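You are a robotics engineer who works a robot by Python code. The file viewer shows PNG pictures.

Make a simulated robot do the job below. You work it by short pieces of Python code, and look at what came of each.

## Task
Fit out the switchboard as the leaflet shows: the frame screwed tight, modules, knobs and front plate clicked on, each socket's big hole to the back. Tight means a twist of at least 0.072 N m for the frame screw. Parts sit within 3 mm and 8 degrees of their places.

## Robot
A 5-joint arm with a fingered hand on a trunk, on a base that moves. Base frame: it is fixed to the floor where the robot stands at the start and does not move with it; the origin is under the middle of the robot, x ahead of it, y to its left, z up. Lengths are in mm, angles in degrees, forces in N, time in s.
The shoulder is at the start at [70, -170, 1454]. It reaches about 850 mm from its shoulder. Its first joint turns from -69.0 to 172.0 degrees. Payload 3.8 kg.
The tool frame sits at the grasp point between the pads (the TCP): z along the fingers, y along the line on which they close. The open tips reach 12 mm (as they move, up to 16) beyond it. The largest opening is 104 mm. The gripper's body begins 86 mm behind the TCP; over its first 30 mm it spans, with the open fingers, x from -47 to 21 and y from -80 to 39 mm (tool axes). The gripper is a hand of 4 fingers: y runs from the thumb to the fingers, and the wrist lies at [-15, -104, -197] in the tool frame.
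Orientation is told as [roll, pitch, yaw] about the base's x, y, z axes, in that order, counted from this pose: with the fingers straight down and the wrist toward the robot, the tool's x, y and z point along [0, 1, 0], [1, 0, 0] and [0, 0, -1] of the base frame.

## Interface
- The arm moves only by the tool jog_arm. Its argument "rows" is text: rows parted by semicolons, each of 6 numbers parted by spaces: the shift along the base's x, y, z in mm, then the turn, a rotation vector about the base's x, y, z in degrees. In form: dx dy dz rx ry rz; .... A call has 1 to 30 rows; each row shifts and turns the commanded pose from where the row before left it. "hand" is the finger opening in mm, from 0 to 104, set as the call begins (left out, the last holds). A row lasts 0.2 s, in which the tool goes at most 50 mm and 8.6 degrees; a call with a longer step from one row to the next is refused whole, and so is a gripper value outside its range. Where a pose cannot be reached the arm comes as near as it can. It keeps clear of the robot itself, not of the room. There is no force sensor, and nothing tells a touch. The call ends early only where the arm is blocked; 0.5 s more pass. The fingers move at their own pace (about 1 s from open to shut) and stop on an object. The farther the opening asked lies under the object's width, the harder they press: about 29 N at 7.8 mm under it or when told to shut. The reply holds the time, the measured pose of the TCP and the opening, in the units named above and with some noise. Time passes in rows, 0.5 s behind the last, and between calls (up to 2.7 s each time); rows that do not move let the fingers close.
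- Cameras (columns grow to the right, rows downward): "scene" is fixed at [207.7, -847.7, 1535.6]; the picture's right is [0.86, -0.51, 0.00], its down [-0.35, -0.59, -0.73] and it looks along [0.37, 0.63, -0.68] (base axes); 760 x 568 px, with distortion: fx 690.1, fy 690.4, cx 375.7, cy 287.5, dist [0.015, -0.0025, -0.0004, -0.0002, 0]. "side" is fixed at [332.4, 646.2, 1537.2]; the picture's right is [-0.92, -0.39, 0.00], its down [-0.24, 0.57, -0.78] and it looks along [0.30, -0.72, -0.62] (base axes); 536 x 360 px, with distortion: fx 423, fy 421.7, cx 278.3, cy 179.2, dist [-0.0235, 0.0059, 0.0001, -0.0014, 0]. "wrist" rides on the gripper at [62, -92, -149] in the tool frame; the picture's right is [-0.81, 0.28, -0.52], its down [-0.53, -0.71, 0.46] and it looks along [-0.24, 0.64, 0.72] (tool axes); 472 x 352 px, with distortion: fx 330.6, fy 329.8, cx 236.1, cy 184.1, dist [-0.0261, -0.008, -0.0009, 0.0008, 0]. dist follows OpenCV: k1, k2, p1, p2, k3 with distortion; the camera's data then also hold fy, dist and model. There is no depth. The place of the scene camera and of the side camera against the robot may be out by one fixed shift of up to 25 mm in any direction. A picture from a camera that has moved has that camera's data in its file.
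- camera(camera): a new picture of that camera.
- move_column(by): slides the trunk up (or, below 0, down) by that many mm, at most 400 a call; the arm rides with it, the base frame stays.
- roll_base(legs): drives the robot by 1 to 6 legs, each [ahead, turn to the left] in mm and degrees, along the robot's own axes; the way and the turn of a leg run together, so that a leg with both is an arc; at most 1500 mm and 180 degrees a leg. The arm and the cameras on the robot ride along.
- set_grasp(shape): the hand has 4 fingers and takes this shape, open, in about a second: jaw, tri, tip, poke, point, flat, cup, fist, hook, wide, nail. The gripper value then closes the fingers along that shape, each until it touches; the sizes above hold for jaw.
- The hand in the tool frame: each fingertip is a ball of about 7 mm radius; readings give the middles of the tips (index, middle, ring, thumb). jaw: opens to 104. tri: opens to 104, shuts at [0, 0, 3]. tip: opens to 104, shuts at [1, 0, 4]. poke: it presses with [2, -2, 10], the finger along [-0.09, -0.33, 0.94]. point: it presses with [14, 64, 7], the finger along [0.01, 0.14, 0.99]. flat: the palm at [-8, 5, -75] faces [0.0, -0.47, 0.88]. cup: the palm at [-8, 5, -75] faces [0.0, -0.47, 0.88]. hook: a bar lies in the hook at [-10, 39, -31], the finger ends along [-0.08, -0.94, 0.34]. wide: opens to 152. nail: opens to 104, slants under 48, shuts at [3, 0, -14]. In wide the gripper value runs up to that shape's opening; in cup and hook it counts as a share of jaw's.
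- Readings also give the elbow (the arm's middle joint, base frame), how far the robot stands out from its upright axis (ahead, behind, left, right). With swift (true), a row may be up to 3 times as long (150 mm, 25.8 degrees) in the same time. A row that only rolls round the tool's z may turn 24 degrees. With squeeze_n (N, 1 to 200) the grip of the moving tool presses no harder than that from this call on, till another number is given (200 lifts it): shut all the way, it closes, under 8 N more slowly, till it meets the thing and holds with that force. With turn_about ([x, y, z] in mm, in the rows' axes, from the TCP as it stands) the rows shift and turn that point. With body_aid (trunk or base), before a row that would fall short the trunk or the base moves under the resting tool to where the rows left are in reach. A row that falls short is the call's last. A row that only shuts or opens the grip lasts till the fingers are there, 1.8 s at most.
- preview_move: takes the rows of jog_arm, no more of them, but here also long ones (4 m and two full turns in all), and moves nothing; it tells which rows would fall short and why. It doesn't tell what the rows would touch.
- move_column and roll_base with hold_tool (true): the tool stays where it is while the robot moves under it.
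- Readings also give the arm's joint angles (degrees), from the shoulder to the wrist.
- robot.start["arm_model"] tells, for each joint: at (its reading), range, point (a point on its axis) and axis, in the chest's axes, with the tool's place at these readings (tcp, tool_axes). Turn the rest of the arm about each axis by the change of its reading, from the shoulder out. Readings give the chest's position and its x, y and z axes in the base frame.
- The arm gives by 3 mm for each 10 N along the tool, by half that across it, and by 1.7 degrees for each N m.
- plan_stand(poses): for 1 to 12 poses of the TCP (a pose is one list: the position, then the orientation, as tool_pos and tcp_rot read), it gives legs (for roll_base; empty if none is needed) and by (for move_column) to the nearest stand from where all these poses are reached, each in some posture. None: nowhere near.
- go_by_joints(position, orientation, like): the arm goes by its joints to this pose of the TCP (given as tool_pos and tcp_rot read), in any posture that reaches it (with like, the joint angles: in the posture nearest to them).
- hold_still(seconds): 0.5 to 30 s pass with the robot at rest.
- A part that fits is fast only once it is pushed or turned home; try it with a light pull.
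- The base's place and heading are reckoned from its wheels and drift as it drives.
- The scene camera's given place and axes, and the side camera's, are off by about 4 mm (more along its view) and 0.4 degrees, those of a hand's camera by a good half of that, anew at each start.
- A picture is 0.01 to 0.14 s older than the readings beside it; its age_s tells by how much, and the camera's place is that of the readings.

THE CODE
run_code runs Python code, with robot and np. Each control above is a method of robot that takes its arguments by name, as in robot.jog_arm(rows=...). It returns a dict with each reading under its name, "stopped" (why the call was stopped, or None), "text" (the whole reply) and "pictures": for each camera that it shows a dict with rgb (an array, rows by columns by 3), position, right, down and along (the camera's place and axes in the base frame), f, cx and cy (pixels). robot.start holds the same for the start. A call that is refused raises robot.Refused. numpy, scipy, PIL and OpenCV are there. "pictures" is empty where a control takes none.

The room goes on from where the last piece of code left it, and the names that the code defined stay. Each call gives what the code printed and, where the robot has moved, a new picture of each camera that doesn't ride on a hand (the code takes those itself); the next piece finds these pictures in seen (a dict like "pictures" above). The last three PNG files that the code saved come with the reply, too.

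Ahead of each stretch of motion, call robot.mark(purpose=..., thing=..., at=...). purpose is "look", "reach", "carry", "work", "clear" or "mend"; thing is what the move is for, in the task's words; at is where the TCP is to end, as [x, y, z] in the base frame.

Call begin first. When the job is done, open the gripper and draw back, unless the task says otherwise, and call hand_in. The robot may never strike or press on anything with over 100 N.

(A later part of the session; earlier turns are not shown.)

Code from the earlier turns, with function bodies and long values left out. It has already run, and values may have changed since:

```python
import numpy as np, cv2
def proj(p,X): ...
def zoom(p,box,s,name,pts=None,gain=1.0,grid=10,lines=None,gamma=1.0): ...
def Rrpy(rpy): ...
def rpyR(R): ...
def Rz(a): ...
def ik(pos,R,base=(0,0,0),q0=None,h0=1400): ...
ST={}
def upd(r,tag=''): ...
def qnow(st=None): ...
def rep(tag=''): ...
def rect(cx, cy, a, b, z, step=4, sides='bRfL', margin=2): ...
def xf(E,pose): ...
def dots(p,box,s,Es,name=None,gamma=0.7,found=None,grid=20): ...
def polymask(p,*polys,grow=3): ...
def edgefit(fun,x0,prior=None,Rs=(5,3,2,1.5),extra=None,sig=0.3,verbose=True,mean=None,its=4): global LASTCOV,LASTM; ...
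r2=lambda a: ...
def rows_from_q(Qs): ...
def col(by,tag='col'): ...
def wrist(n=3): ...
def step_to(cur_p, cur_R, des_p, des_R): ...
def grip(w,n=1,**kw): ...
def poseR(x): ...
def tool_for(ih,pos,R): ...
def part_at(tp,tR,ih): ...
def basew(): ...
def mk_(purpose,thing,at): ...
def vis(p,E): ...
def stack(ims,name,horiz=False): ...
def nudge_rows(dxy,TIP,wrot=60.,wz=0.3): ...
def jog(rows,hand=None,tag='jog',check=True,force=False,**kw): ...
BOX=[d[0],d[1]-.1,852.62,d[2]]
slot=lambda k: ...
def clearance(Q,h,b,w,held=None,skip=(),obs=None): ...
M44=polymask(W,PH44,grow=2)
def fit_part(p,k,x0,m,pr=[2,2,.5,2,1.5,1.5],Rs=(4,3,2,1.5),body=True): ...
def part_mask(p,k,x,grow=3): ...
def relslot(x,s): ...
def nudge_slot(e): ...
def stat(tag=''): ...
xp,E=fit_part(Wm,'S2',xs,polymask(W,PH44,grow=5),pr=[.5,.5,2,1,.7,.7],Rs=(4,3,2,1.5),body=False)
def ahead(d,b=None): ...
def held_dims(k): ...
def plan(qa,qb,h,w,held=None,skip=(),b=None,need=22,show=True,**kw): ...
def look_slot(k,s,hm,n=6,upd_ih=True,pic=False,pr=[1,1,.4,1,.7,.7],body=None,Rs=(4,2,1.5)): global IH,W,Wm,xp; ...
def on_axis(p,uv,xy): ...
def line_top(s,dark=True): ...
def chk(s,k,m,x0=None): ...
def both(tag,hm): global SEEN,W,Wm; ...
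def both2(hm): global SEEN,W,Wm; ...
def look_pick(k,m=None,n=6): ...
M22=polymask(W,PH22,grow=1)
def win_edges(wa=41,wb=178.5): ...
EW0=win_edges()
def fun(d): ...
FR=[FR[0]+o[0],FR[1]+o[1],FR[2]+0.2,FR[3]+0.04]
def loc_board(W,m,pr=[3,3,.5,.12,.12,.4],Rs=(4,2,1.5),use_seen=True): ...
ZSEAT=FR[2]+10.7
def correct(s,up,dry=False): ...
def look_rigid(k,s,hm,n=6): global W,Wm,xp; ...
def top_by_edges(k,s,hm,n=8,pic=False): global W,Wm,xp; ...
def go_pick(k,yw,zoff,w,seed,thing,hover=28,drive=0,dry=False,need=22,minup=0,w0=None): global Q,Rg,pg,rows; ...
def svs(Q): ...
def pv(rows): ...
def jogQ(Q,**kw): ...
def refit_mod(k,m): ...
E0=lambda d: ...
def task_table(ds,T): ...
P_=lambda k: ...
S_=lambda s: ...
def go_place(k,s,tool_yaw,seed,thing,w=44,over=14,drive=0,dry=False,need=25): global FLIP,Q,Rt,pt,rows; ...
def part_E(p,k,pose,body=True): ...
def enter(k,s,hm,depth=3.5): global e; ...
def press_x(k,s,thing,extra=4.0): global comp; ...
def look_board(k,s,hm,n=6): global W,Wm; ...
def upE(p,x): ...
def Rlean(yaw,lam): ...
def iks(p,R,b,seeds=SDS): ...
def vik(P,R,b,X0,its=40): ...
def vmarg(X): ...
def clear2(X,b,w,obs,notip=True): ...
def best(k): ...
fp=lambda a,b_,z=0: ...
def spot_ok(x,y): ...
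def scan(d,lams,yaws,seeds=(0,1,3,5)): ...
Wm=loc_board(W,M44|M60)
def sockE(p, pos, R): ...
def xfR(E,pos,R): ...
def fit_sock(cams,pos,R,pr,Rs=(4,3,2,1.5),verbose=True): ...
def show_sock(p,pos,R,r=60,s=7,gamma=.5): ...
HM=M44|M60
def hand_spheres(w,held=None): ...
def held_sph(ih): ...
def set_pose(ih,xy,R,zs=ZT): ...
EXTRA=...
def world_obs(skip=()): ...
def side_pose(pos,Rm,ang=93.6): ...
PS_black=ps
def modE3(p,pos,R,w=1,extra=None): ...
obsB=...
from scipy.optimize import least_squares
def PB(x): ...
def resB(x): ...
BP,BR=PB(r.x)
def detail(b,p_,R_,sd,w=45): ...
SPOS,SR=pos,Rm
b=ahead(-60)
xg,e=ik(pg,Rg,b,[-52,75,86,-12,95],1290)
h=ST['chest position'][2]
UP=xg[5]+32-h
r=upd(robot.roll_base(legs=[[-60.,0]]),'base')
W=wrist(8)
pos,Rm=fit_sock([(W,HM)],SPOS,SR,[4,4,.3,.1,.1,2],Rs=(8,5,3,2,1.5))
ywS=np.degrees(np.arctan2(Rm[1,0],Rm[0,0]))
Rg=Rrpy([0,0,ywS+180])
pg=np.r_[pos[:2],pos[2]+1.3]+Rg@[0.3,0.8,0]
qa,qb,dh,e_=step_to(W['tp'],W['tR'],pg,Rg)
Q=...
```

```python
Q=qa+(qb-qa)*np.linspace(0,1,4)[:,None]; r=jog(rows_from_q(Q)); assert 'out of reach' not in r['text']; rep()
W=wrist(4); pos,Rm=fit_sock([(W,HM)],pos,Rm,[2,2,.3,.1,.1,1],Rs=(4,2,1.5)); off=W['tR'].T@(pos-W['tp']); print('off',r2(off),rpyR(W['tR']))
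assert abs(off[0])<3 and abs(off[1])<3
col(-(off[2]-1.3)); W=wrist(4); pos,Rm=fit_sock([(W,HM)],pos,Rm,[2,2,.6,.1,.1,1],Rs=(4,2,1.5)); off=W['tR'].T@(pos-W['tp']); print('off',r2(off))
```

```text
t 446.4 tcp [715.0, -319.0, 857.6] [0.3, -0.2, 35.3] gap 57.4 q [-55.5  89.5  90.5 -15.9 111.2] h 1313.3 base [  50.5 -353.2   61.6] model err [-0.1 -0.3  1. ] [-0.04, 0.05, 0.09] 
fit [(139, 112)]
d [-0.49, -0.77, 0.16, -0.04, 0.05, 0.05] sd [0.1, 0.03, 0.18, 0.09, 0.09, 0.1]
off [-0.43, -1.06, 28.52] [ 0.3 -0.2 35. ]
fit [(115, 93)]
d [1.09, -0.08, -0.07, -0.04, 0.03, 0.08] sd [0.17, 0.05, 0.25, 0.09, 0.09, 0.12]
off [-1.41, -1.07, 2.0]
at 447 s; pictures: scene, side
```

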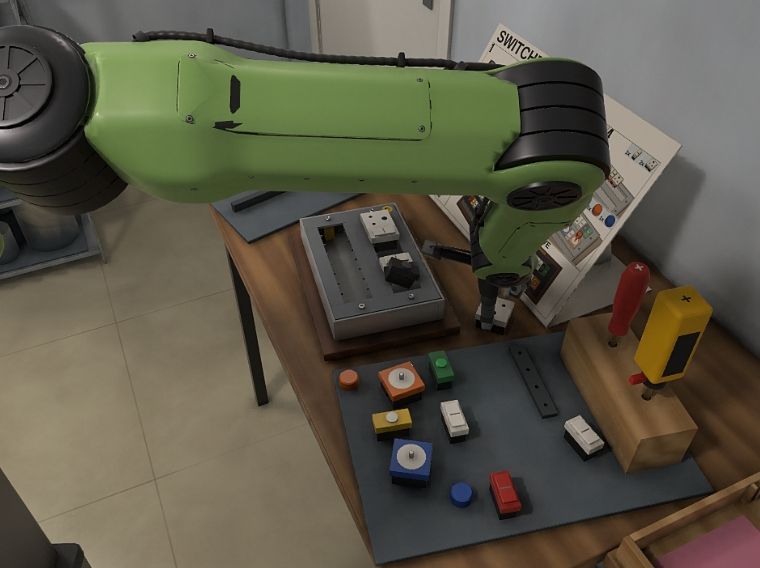

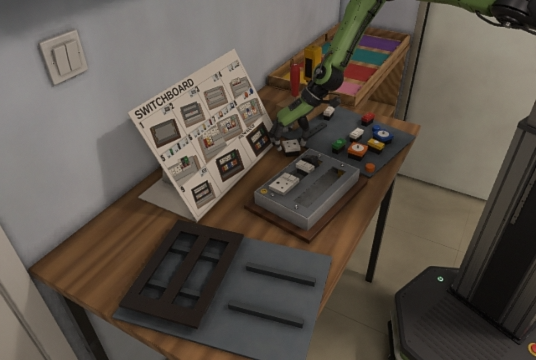

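```python
col(-1.6); grip(0,1,squeeze_n=12)
W=wrist(8); pos,Rm=fit_sock([(W,M44)],pos,Rm,[2,2,.6,.5,.5,2],Rs=(4,2,1.5)); IH=(W['tR'].T@(pos-W['tp']),W['tR'].T@Rm); print(r2(IH[0]),r2(IH[1]))
EXTRA[:]=[e for e in EXTRA if e[0]!='sock']
pt,Rt=tool_for(IH,np.r_[slot('S1')[:2],ZSEAT],Rz(FR[3])); xq,e=ik(pt,Rt,basew(),[-59,132,68,74,39],1141); print(pt,rpyR(Rt),xq,e)
h=ST['chest position'][2]; UP=60
Q,rows,viol=plan(qnow(),xq[:5],h+UP,41,held=held_dims('S2'),need=24,show=True)
```

```text
grip 0 gap 39.7 tips [[9.0, 26.3, 4.1], [-9.5, 26.0, 4.0], [-24.5, -6.7, -60.0], [0.3, -28.6, 2.9]] t 449.4
fit [(103, 91)]
d [-1.11, 0.28, 1.57, 0.27, 0.17, 0.4] sd [0.19, 0.06, 0.3, 0.17, 0.19, 0.12]
[-0.83, -0.33, -1.6] [[-0.02, -1.0, -0.0], [-1.0, 0.02, 0.01], [-0.01, 0.0, -1.0]]
[ 634.2 -163.8  862.4] [ -0.   -0.4 164.3] [ -58.7  131.7   68.5   74.    39.6 1137.6] 1.9412809897239543e-06
plan cost 6.0 viol 0.0 rows 21 maxstep 15 mm 7.6 deg 5.2 joint
   0 [ 715. -322.  889.] tilt 0 [-56.  90.  91. -16. 111.] 43 held leaflet
   1 [ 714. -316.  892.] tilt 0 [-56.  90.  90. -13. 109.] 44 held box
   2 [ 712. -308.  896.] tilt 1 [-56.  92.  89. -10. 107.] 42 held box
   3 [ 710. -300.  900.] tilt 1 [-56.  93.  88.  -6. 104.] 40 held box
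   4 [ 708. -292.  905.] tilt 2 [-56.  94.  87.  -2. 101.] 41 held box
   5 [ 705. -283.  912.] tilt 2 [-56.  96.  86.   3.  97.] 42 held box
   6 [ 701. -273.  919.] tilt 3 [-56.  98.  85.   8.  94.] 46 held blackloose
   7 [ 697. -264.  928.] tilt 3 [-56. 100.  84.  13.  90.] 41 held blackloose
   8 [ 693. -255.  937.] tilt 3 [-56. 102.  83.  18.  86.] 39 held blackloose
   9 [ 689. -246.  947.] tilt 3 [-56. 104.  82.  24.  82.] 42 held blackloose
   10 [ 684. -237.  958.] tilt 3 [-56. 106.  81.  29.  78.] 49 held blackloose
   11 [ 679. -229.  969.] tilt 3 [-56. 109.  80.  34.  74.] 59 held blackloose
   12 [ 674. -221.  981.] tilt 3 [-56. 111.  78.  39.  70.] 70 held blackloose
   13 [ 669. -213.  993.] tilt 3 [-56. 114.  77.  44.  66.] 82 held blackloose
   14 [ 664. -205. 1004.] tilt 3 [-56. 117.  76.  49.  62.] 94 held blackloose
   15 [ 659. -198. 1016.] tilt 2 [-57. 119.  75.  53.  58.] 105 held blackloose
   16 [ 654. -191. 1027.] tilt 2 [-57. 122.  74.  57.  54.] 117 held blackloose
   17 [ 649. -185. 1037.] tilt 2 [-57. 124.  73.  61.  51.] 127 held blackloose
   18 [ 645. -179. 1047.] tilt 1 [-58. 126.  71.  65.  47.] 138 held blackloose
   19 [ 641. -173. 1056.] tilt 1 [-58. 128.  70.  69.  44.] 147 held blackloose
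   20 [ 637. -168. 1064.] tilt 0 [-58. 130.  69.  71.  42.] 155 held blackloose
   21 [ 634. -164. 1071.] tilt 0 [-59. 132.  69.  74.  40.] 162 held blackloose
at 449 s; pictures: scene, side
```

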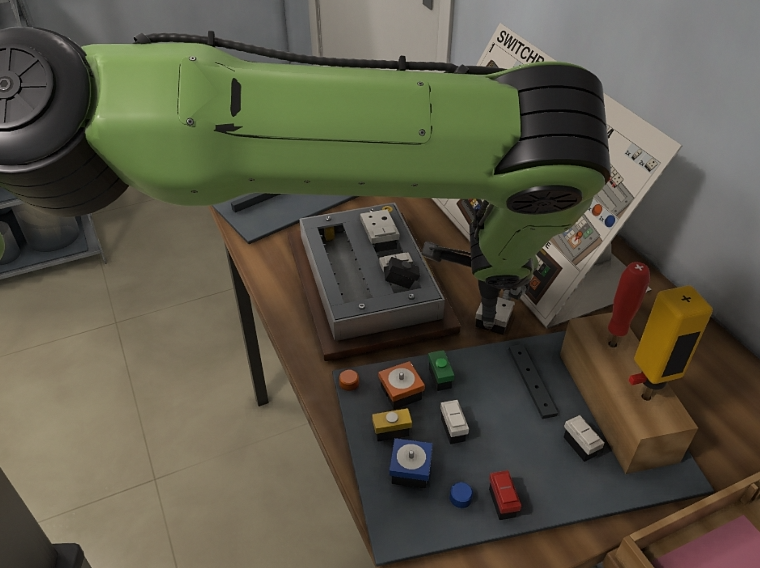

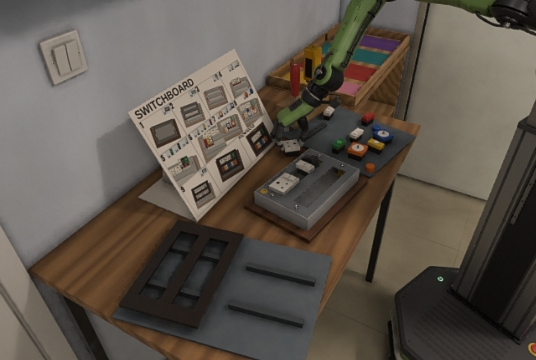

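```python
robot.mark(**mk_('mend','socket module (back into its slot, big hole to the back)',pt))
col(45); jogQ(Q); rep()
W_=wrist(2); d=pt[2]+18.6+24-W_['tp'][2]; print(W_['tp'],d); assert np.linalg.norm((W_['tp']-pt)[:2])<10
col(d); rep()
W=wrist(8); x0=part_at(W['tp'],W['tR'],IH)
E=np.vstack([vis(W,xf(EW0,FR)),vis(W,xf(rect(0,0,160,240,0,3),BOX)),xfR(modE3(W,BP,BR),BP,BR),xfR(sockE(W,x0[:3],poseR(x0)),x0[:3],poseR(x0))])
zoom(W,(0,0,472,352),4,'a.png',pts=proj(W,E[:,:3]),gamma=.55,grid=20)
```

```text
t 455.4 tcp [633.9, -161.5, 1054.9] [-0.4, -0.4, 164.9] gap 39.5 q [-58.8 131.7  68.5  73.9  39.1] h 1330.3 base [  51.9 -353.5   61.6] model err [-0.7 -0.8  0.6] [0.09, 0.02, 0.04] 
[ 635.3 -163.3 1054.6] -149.561818592112
 t 457.6 tcp [633.6, -161.5, 904.9] [-0.3, -0.4, 164.7] gap 39.5 q [-58.7 131.7  68.5  74.   39.2] h 1180.0 base [  50.3 -353.1   61.6] model err [ 0.7 -1.3 -0.2] [0.0, 0.01, -0.11]
at 458 s; pictures: scene, side, a.png
```

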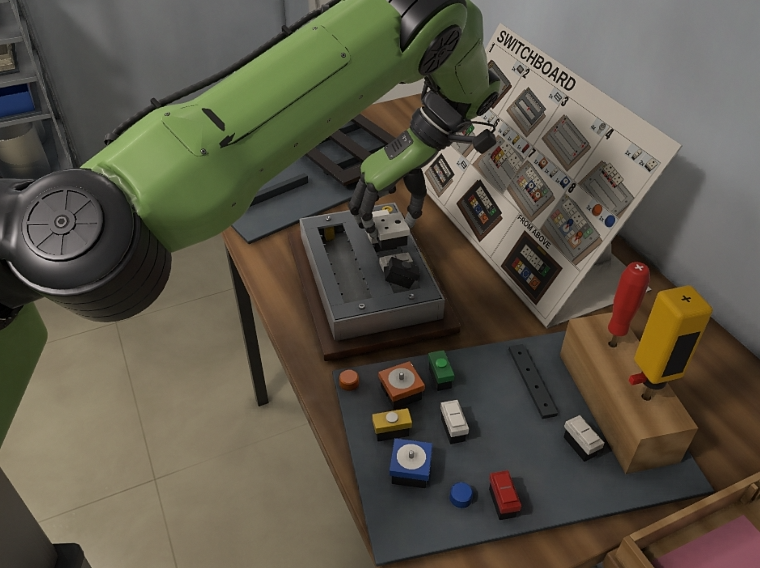

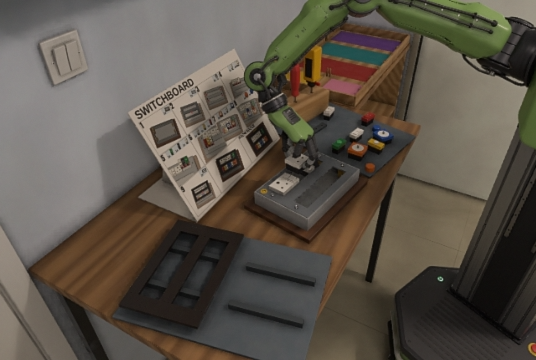

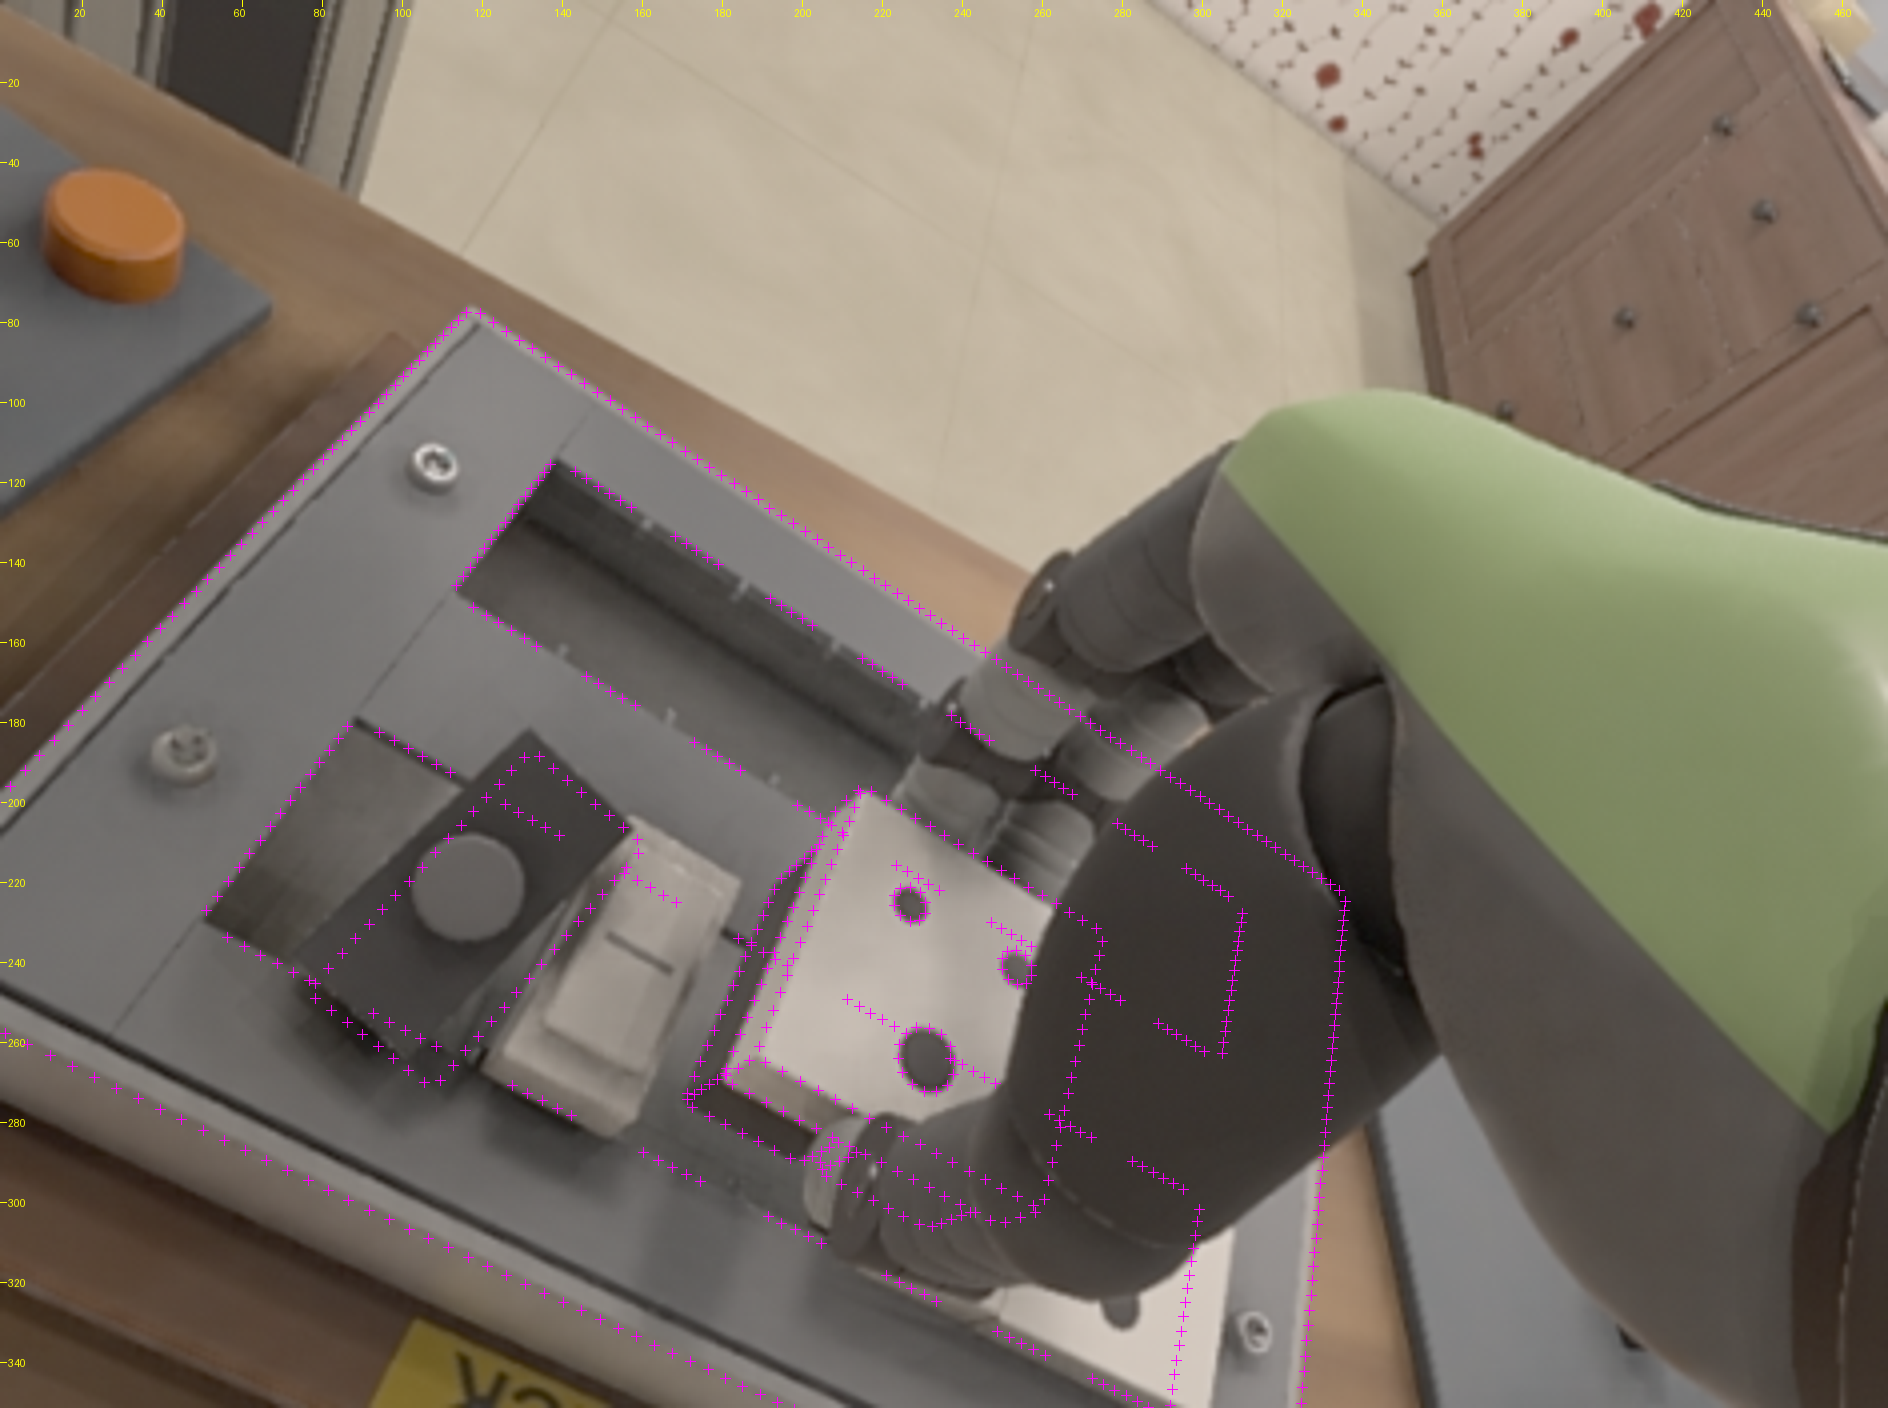

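```python
def hull_mask(p,pos,R,w=1,grow=4):
    C=np.array([[sx*22.5,sy*11.25*w,z] for sx in(-1,1) for sy in(-1,1) for z in(3,-29.3)])@R.T+pos
    return polymask(p,cv2.convexHull(proj(p,C).astype(np.int32))[:,0],grow=grow)
e=look_slot('S2','S1',M44|hull_mask(W,BP,BR,grow=8),n=8,pic=False)
obsW=[((-22.5,-10.93,0),(131.5,181.5)),((-22.5,10.93,0),(157,206)),((22.5,-10.93,0),(77.5,241)),((22.5,10.93,0),(107,260.5)),((22.5,-10.93,-10.2),(73.5,247))]
def resB(x):
    p,R=PB(x); r=(proj(PS_black,np.array([o[0] for o in obsB])@R.T+p)-np.array([o[1] for o in obsB])).ravel()
    return np.r_[r,(proj(Wm,np.array([o[0] for o in obsW])@R.T+p)-np.array([o[1] for o in obsW])).ravel()*.7]
r=least_squares(resB,[45,-60,20,0,28,-8]); print(r2(r.x),r2(r.fun)); BP,BR=PB(r.x)
Es=[modE3(p,BP,BR) for p in (Wm,PS_black)]; Es[0]=np.vstack([Es[0][Es[0][:,2]>-10.3]])
xb=edgefit(lambda x:[(p,xfR(E,*PB(x)),0,None) for p,E in zip((Wm,PS_black),Es)],r.x,[2,2,2,3,3,3],Rs=(2,1.5)); print(r2(xb)); BP,BR=PB(xb)
C=np.array([[sx*a/2,sy*b_/2,z] for a,b_,zs in ((45,21.86,(0,-10.2)),(39.5,19.45,(-29.3,))) for z in zs for sx in(-1,1) for sy in(-1,1)]); print(np.round((C@BR.T+BP-FR[:3])@Rz(FR[3]),1))
stack([zoom(Wm,(50,160,290,330),5,None,pts=proj(Wm,np.vstack([xfR(Es[0],BP,BR),np.vstack(Wm['E'])])[:,:3]),gamma=.5,grid=20),zoom(PS_black,(375,245,430,300),12,None,gamma=.45,pts=proj(PS_black,xfR(modE3(PS_black,BP,BR),BP,BR)[:,:3]))],'a.png',True)
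```

```text
fit [(84, 50), (136, 136), (0, 0), (7, 4)]
[1.04, 0.25, 0.5, 0.0, 0.02, 0.01] tcp [ 636.  -162.9  905.6] [ -0.3  -0.4 164.5]
fit [(100, 90)]
part [636.79, -162.14, 907.21, -14.7, -0.7, -0.37] d [0.22, 0.05, 0.01, -0.19, -1.01, -0.4] sd [0.11, 0.11, 0.23, 0.12, 0.13, 0.17]
bottom in slot axes [1.93, 1.07, 24.61] top [1.75, 1.43, 53.91] yaw 0.03 lean toward a,b [-0.37, 0.7]
[42.22, -58.5, 19.47, -0.45, 26.6, -9.52] [-0.48, -0.21, -0.21, -0.9, 0.87, -0.25, -0.03, 0.55, 0.45, -0.29, -0.75, 0.65, -0.49, 1.08, 0.14, 0.38, -0.98, -0.21, 1.41, -0.68, -2.01, 0.88, -0.34, 4.14, 2.43, -4.06]
fit [(49, 44), (122, 98)]
[42.51, -59.58, 20.08, -0.91, 26.8, -13.49]
[[ 20.6 -65.1  30.8]
 [ 25.4 -43.8  29.3]
 [ 59.6 -75.4  10.8]
 [ 64.4 -54.1   9.3]
 [ 16.  -64.7  21.7]
 [ 20.9 -43.4  20.2]
 [ 55.  -75.    1.7]
 [ 59.8 -53.7   0.2]
 [ 10.1 -63.4   3.4]
 [ 14.4 -44.5   2. ]
 [ 44.3 -72.4 -14.2]
 [ 48.6 -53.5 -15.5]]
at 458 s; pictures: a.png
```

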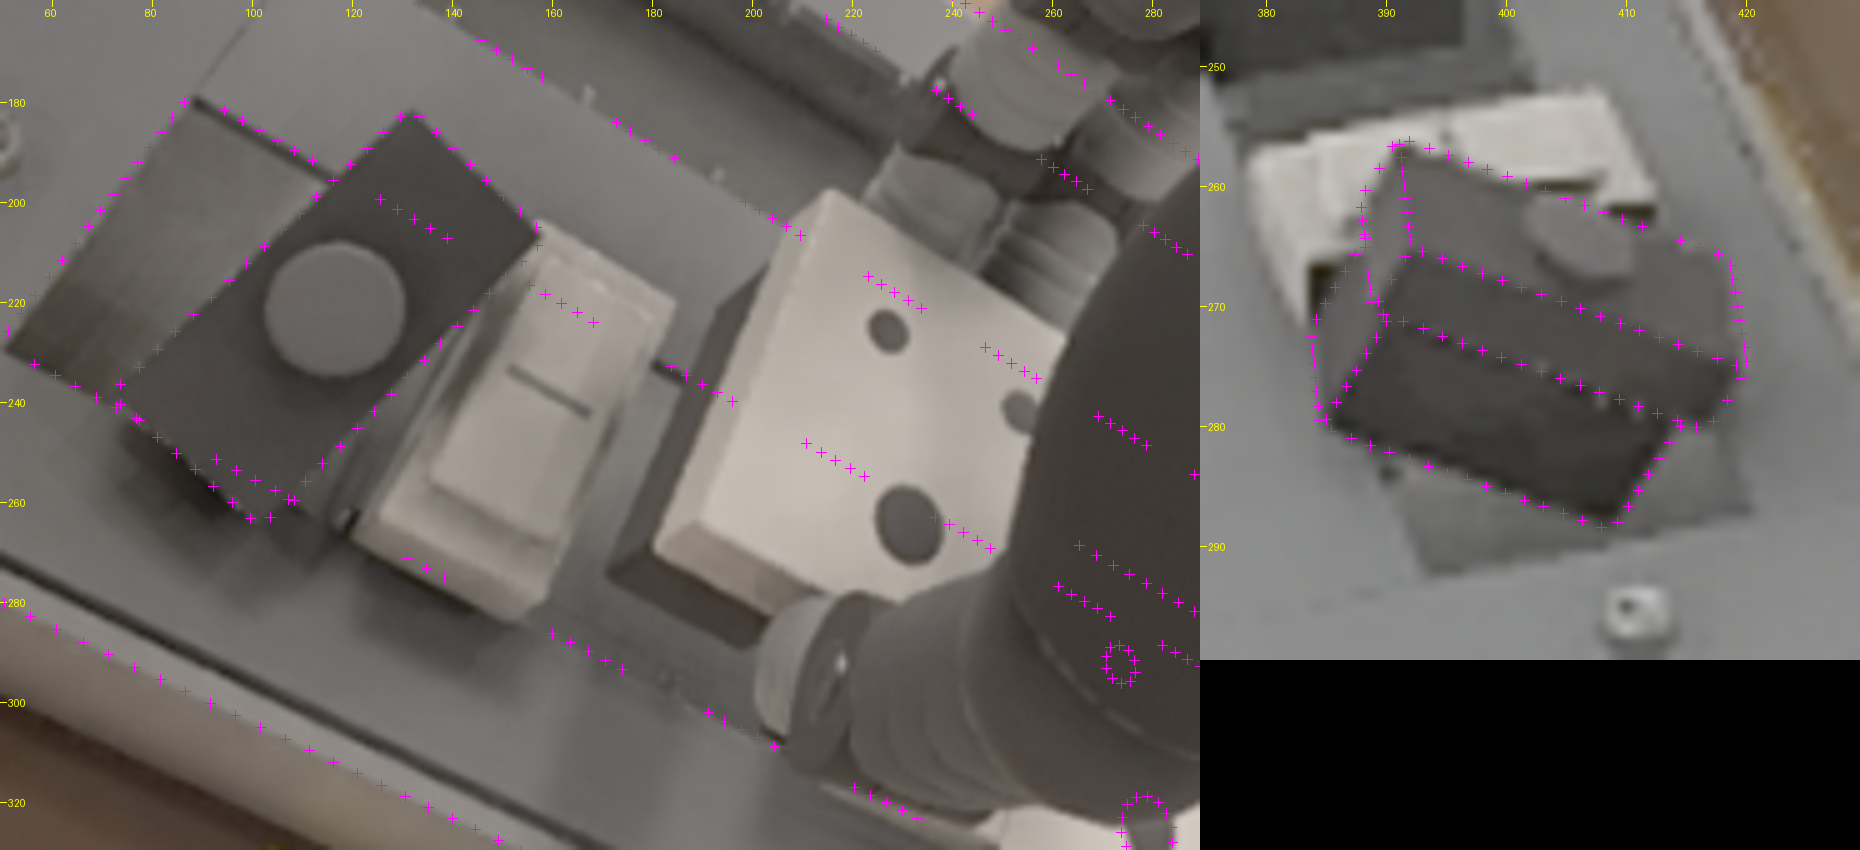

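```python
BM=lambda p:hull_mask(p,BP,BR,grow=4)
xps=xp.copy(); x4=chk('Wb','W4',M44|BM(Wm)|part_mask(Wm,'S2',xp),np.r_[slot('Wb')[:2],ZSEAT,FR[3]+180]); xp=xps
rows_,dq,dt=nudge_rows((Rz(FR[3])@[-1.9,-1.2,0])[:2],IH[0]+[0,0,29.3]); print(r2(rows_),r2(dq),r2(dt))
correct('S1',13,dry=True)
```

```text
fit [(66, 58)]
part [626.23, -195.05, 865.61, 165.23, 0.83, 0.04] d [0.08, 0.68, 1.61, -0.03, 0.83, 0.04] sd [0.16, 0.13, 0.39, 0.21, 0.56, 0.34]
bottom in slot axes [-0.07, 0.25, -16.99] top [-0.09, 0.68, 12.31] yaw -0.03 lean toward a,b [-0.04, 0.83]
[[-1.98, -0.64, -0.37, -0.1, 0.33, 0.08]] [0.01, -0.04, 0.27, 0.09, 0.03] [-2.14, -0.68, -0.38]
joint dz -1.6 column -10.0 [0.41, -0.63, 0.89, -0.68, -0.53] 1
at 458 s; pictures: none, as the robot has not moved
```

```python
jog(rows_); col(-11.5)
e=look_slot('S2','S1',M44|BM(Wm),n=8,pic=False)
```

```text
fit [(74, 48), (138, 135), (0, 0), (15, 13)]
[1.15, -0.51, -0.12, 0.11, 0.07, -0.08] tcp [ 633.8 -164.3  893. ] [  0.1  -0.6 164.4]
fit [(100, 97)]
part [634.83, -164.05, 894.5, -15.3, -1.15, 0.19] d [0.3, -0.48, -0.1, -0.55, -0.05, 0.37] sd [0.12, 0.11, 0.24, 0.13, 0.13, 0.18]
bottom in slot axes [0.23, -1.5, 11.91] top [0.34, -0.91, 41.2] yaw -0.56 lean toward a,b [0.2, 1.15]
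at 459 s; pictures: scene, side
```

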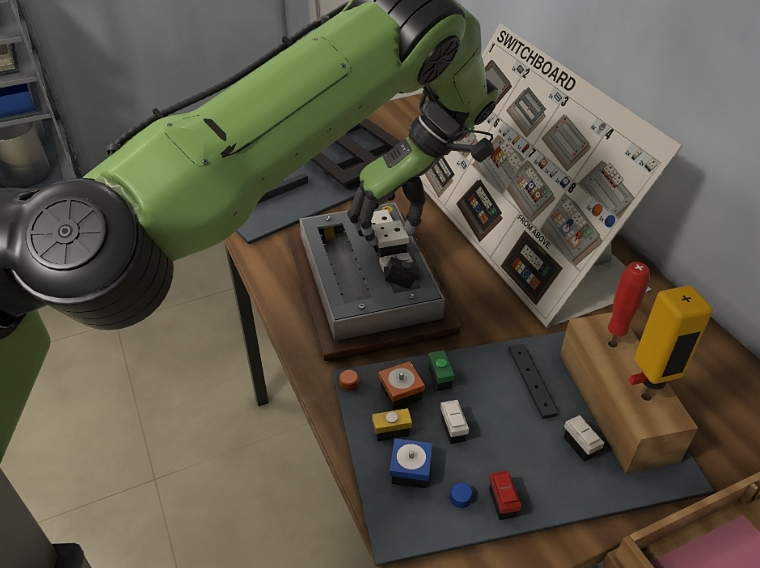

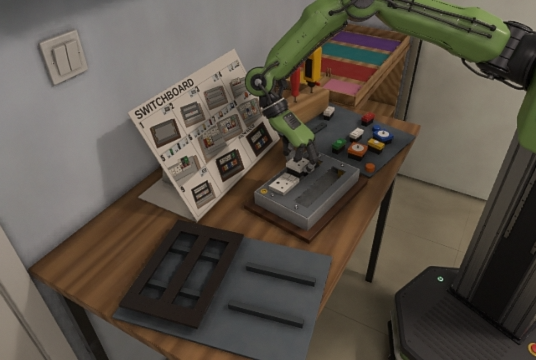

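```python
nudge_slot(e+[0,0.1,0]); 
e=look_slot('S2','S1',M44|BM(Wm),n=8,pic=False)
if abs(e[0])<.9 and abs(e[1])<1.0:
    col(-(e[2]-2.5)); e=look_slot('S2','S1',M44|BM(Wm),n=8,pic=True)
```

```text
nudge [0.13, 1.41, 0.0] [[0.03, 1.4, 0.57, 0.02, -0.2, 0.11]] dz 0.58
fit [(78, 48), (134, 134), (0, 0), (13, 11)]
[1.29, -0.81, 0.32, 0.12, 0.11, -0.0] tcp [ 633.8 -163.4  892.6] [  0.1  -0.4 164.5]
fit [(99, 88)]
part [634.87, -163.16, 894.09, -15.44, -1.01, -0.09] d [0.01, 0.0, -0.01, -0.16, 0.22, -0.04] sd [0.12, 0.11, 0.24, 0.13, 0.15, 0.17]
bottom in slot axes [0.18, -0.56, 11.49] top [0.14, -0.05, 40.79] yaw -0.71 lean toward a,b [-0.08, 1.01]
fit [(78, 50), (138, 136), (0, 0), (15, 9)]
[0.84, -0.66, 0.34, 0.08, 0.03, -0.06] tcp [ 634.5 -162.7  884.3] [  0.1  -0.5 164.5]
fit [(83, 81)]
part [635.62, -162.27, 885.76, -14.64, -0.58, 0.02] d [0.02, 0.18, -0.02, 0.8, 0.44, -0.04] sd [0.11, 0.1, 0.23, 0.13, 0.19, 0.16]
bottom in slot axes [0.63, 0.72, 3.16] top [0.64, 1.01, 32.46] yaw 0.09 lean toward a,b [0.01, 0.58]
at 460 s; pictures: scene, side, v149.png
```

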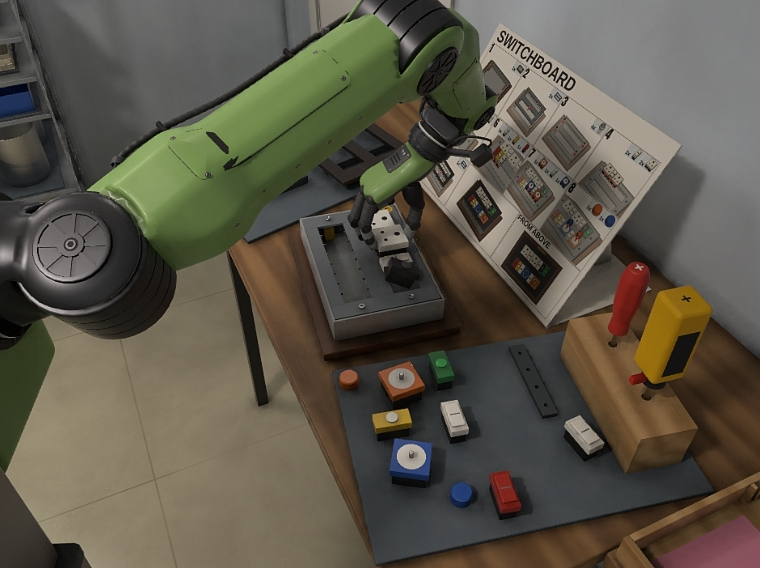

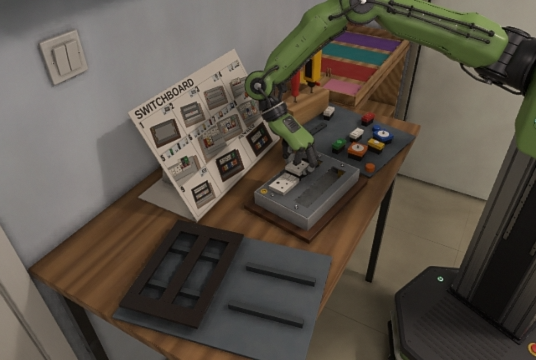

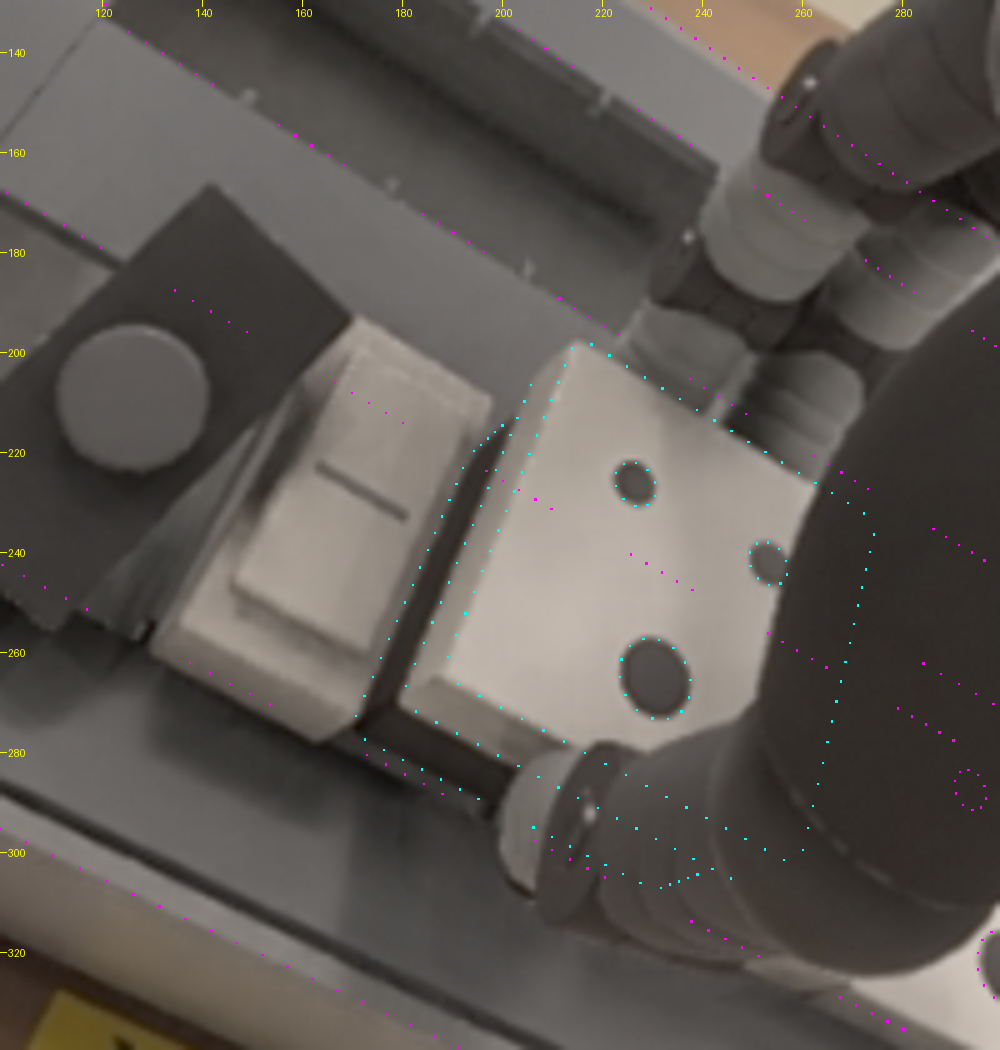

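```python
nudge_slot(e*[.9,.9,0]); e=look_slot('S2','S1',M44|BM(Wm),n=8,pic=False)
if abs(e[0])<.7 and abs(e[1])<.7:
    ok=enter('S2','S1',M44|BM(Wm),depth=4.5); print(ok)
```

```text
nudge [-0.72, -0.48, 0.0] [[-0.65, -0.47, -0.22, -0.04, 0.14, 0.0]] dz -0.23
fit [(75, 47), (134, 134), (0, 0), (18, 12)]
[1.71, 0.09, 0.77, 0.09, 0.03, -0.12] tcp [ 633.2 -163.2  883.7] [  0.1  -0.7 164.4]
fit [(81, 80)]
part [634.47, -162.63, 885.19, -14.18, -0.62, 0.3] d [0.1, 0.12, -0.01, 0.48, -0.07, 0.05] sd [0.11, 0.11, 0.23, 0.13, 0.23, 0.16]
bottom in slot axes [-0.53, 0.05, 2.59] top [-0.38, 0.37, 31.89] yaw 0.55 lean toward a,b [0.3, 0.63]
in t 461.5 z 877.6 rot [0.1, -0.4, 164.8] gap 39.0 tips [9.3, 24.6, 3.3] [-8.0, 25.1, 2.6] [-0.2, -28.8, 3.1] trunk 335.0
fit [(78, 44), (140, 140), (0, 0), (20, 16)]
[1.11, -0.42, 0.08, 0.09, 0.12, -0.08] tcp [ 633.6 -163.6  876.9] [  0.   -0.4 164.4]
fit [(71, 69)]
part [635.1, -163.04, 878.49, -14.24, -0.36, 0.06] d [0.34, -0.05, 0.09, -0.01, 0.15, 0.06] sd [0.19, 0.17, 0.35, 0.16, 0.3, 0.36]
bottom in slot axes [0.31, -0.05, -4.11] top [0.34, 0.14, 25.19] yaw 0.5 lean toward a,b [0.05, 0.36]
compression 0.29458331468754295
True
at 461 s; pictures: scene, side, v150.png
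```

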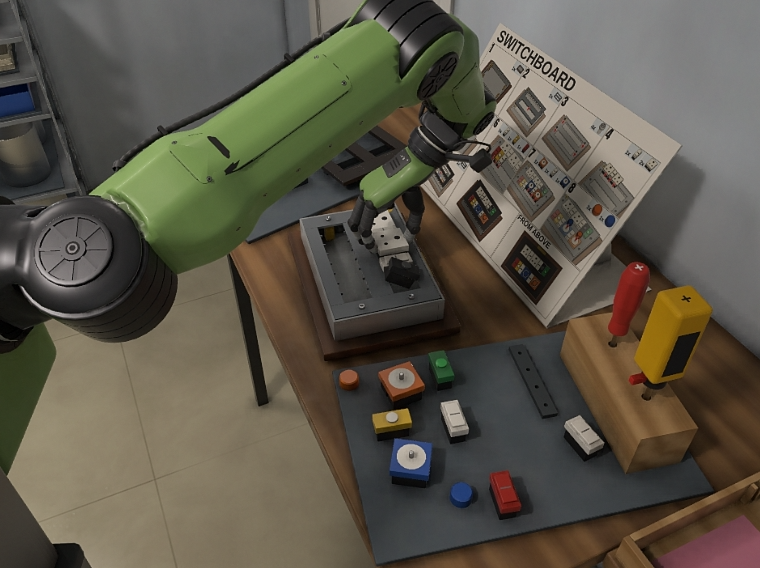

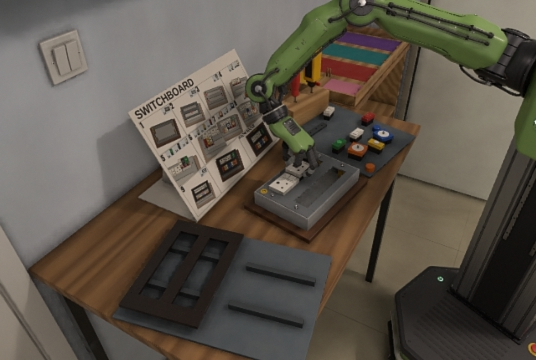

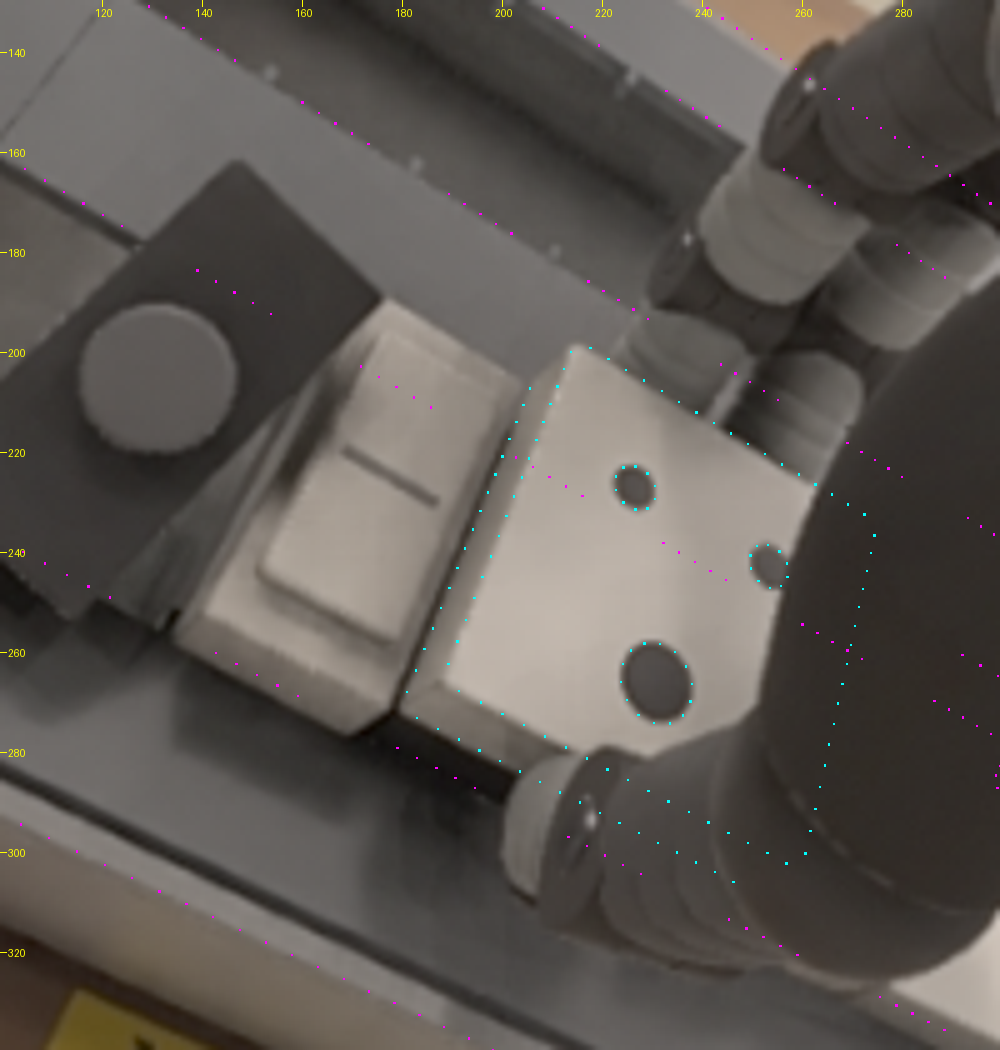

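```python
z1=Wm['tp'][2]; col(-9.6); stat()
e=look_slot('S2','S1',M44|BM(Wm),n=6,upd_ih=False,pr=[1,1,.8,1.5,1.5,1.5],body=False,pic=True); print('compression',9.6-(z1-Wm['tp'][2]),'tcp over frame',Wm['tp'][2]-FR[2])
```

```text
t 462.2 z 868.7 rot [0.1, -0.4, 164.9] gap 38.1 tips [8.4, 25.4, 4.4] [-8.0, 25.1, 2.6] [-0.2, -28.8, 3.1] trunk 344.0
fit [(78, 59), (139, 139), (0, 0), (24, 9)]
[1.33, -0.01, 0.85, 0.03, 0.1, -0.18] tcp [ 633.7 -163.1  869.3] [  0.2  -0.4 164.5]
fit [(54, 52)]
part [635.08, -162.75, 870.75, -14.75, -0.02, 0.16] d [0.16, -0.24, -0.05, -0.6, 0.64, 0.2] sd [0.24, 0.24, 0.45, 0.18, 0.52, 0.37]
bottom in slot axes [0.17, 0.4, -11.85] top [0.25, 0.41, 17.45] yaw -0.01 lean toward a,b [0.16, 0.02]
compression 1.9999825990604219 tcp over frame 16.0229263846569
at 462 s; pictures: scene, side, v151.png
```

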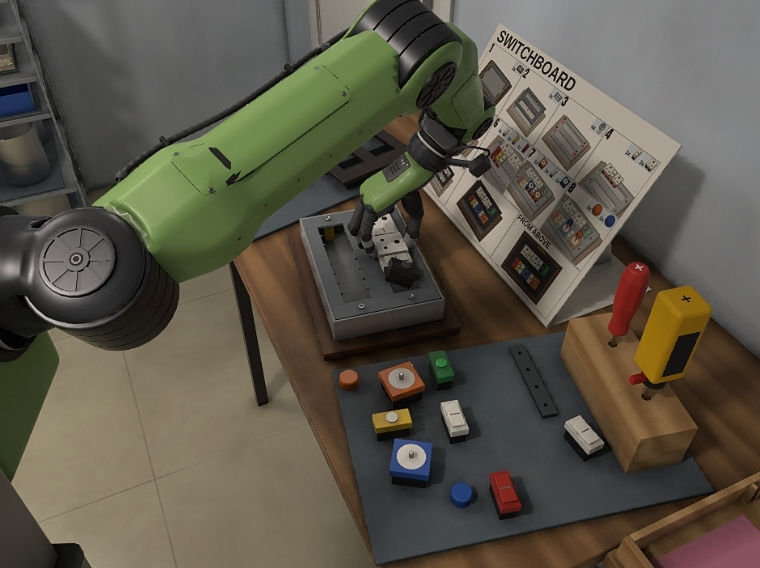

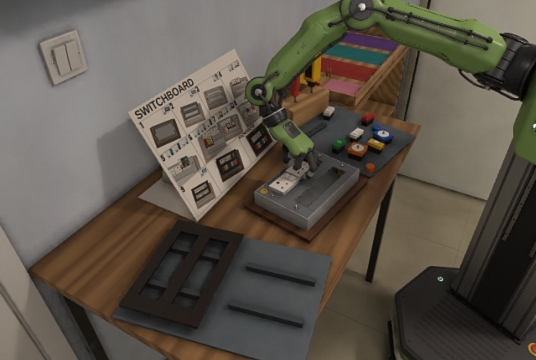

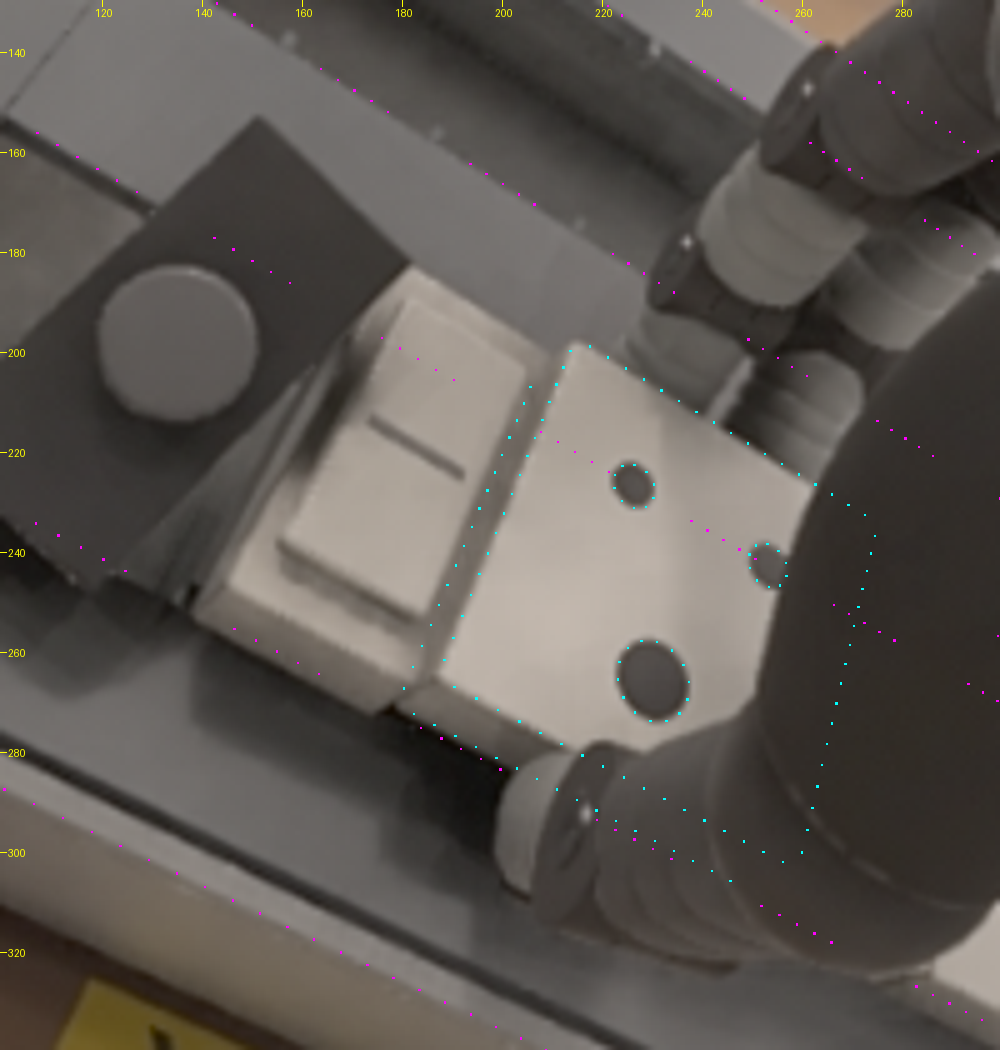

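```python
robot.mark(**mk_('work','socket module (press it home from above)',np.r_[slot('S1')[:2],FR[2]+23]))
grip(50,1); col(17.5); grip(18,1)
W=wrist(6); xs=np.r_[slot('S1')[:2],ZSEAT+5,FR[3]]; Wm=loc_board(W,M22|M44|BM(W)|part_mask(W,'S2',xs)); print('tcp over frame',Wm['tp'][2]-FR[2])
xp,E=fit_part(Wm,'S2',xs,M22|M44,pr=[.5,.5,2,1,2,2],Rs=(4,3,2,1.5),body=False); relslot(xp,'S1')
dots(Wm,(100,130,300,340),5,[np.vstack(Wm['E']),E],'a.png',gamma=.6)
```

```text
grip 50 gap 50.3 tips [[9.3, 32.5, 3.5], [-8.8, 32.0, 4.0], [-25.1, -7.2, -56.2], [0.3, -34.4, 3.6]] t 463.5
grip 18 gap 18.8 tips [[7.8, 10.7, 2.4], [-8.7, 11.3, 2.4], [-24.8, -7.2, -58.0], [1.5, -10.2, 0.6]] t 465.5
fit [(78, 53), (140, 140), (0, 0), (18, 8)]
[1.26, -0.63, -0.43, -0.02, 0.06, -0.02] tcp [ 632.9 -162.7  884.6] [  0.2  -0.6 164.5]
tcp over frame 31.342812618321773
fit [(78, 57)]
part [634.93, -163.28, 869.66, -14.26, -7.09, 1.67] d [0.19, -0.2, 0.66, 0.48, -7.09, 1.67] sd [0.2, 0.17, 0.44, 0.16, 0.34, 0.38]
bottom in slot axes [-0.59, -3.77, -12.7] top [0.23, -0.15, 16.36] yaw 0.48 lean toward a,b [1.61, 7.08]
at 466 s; pictures: scene, side, a.png
```

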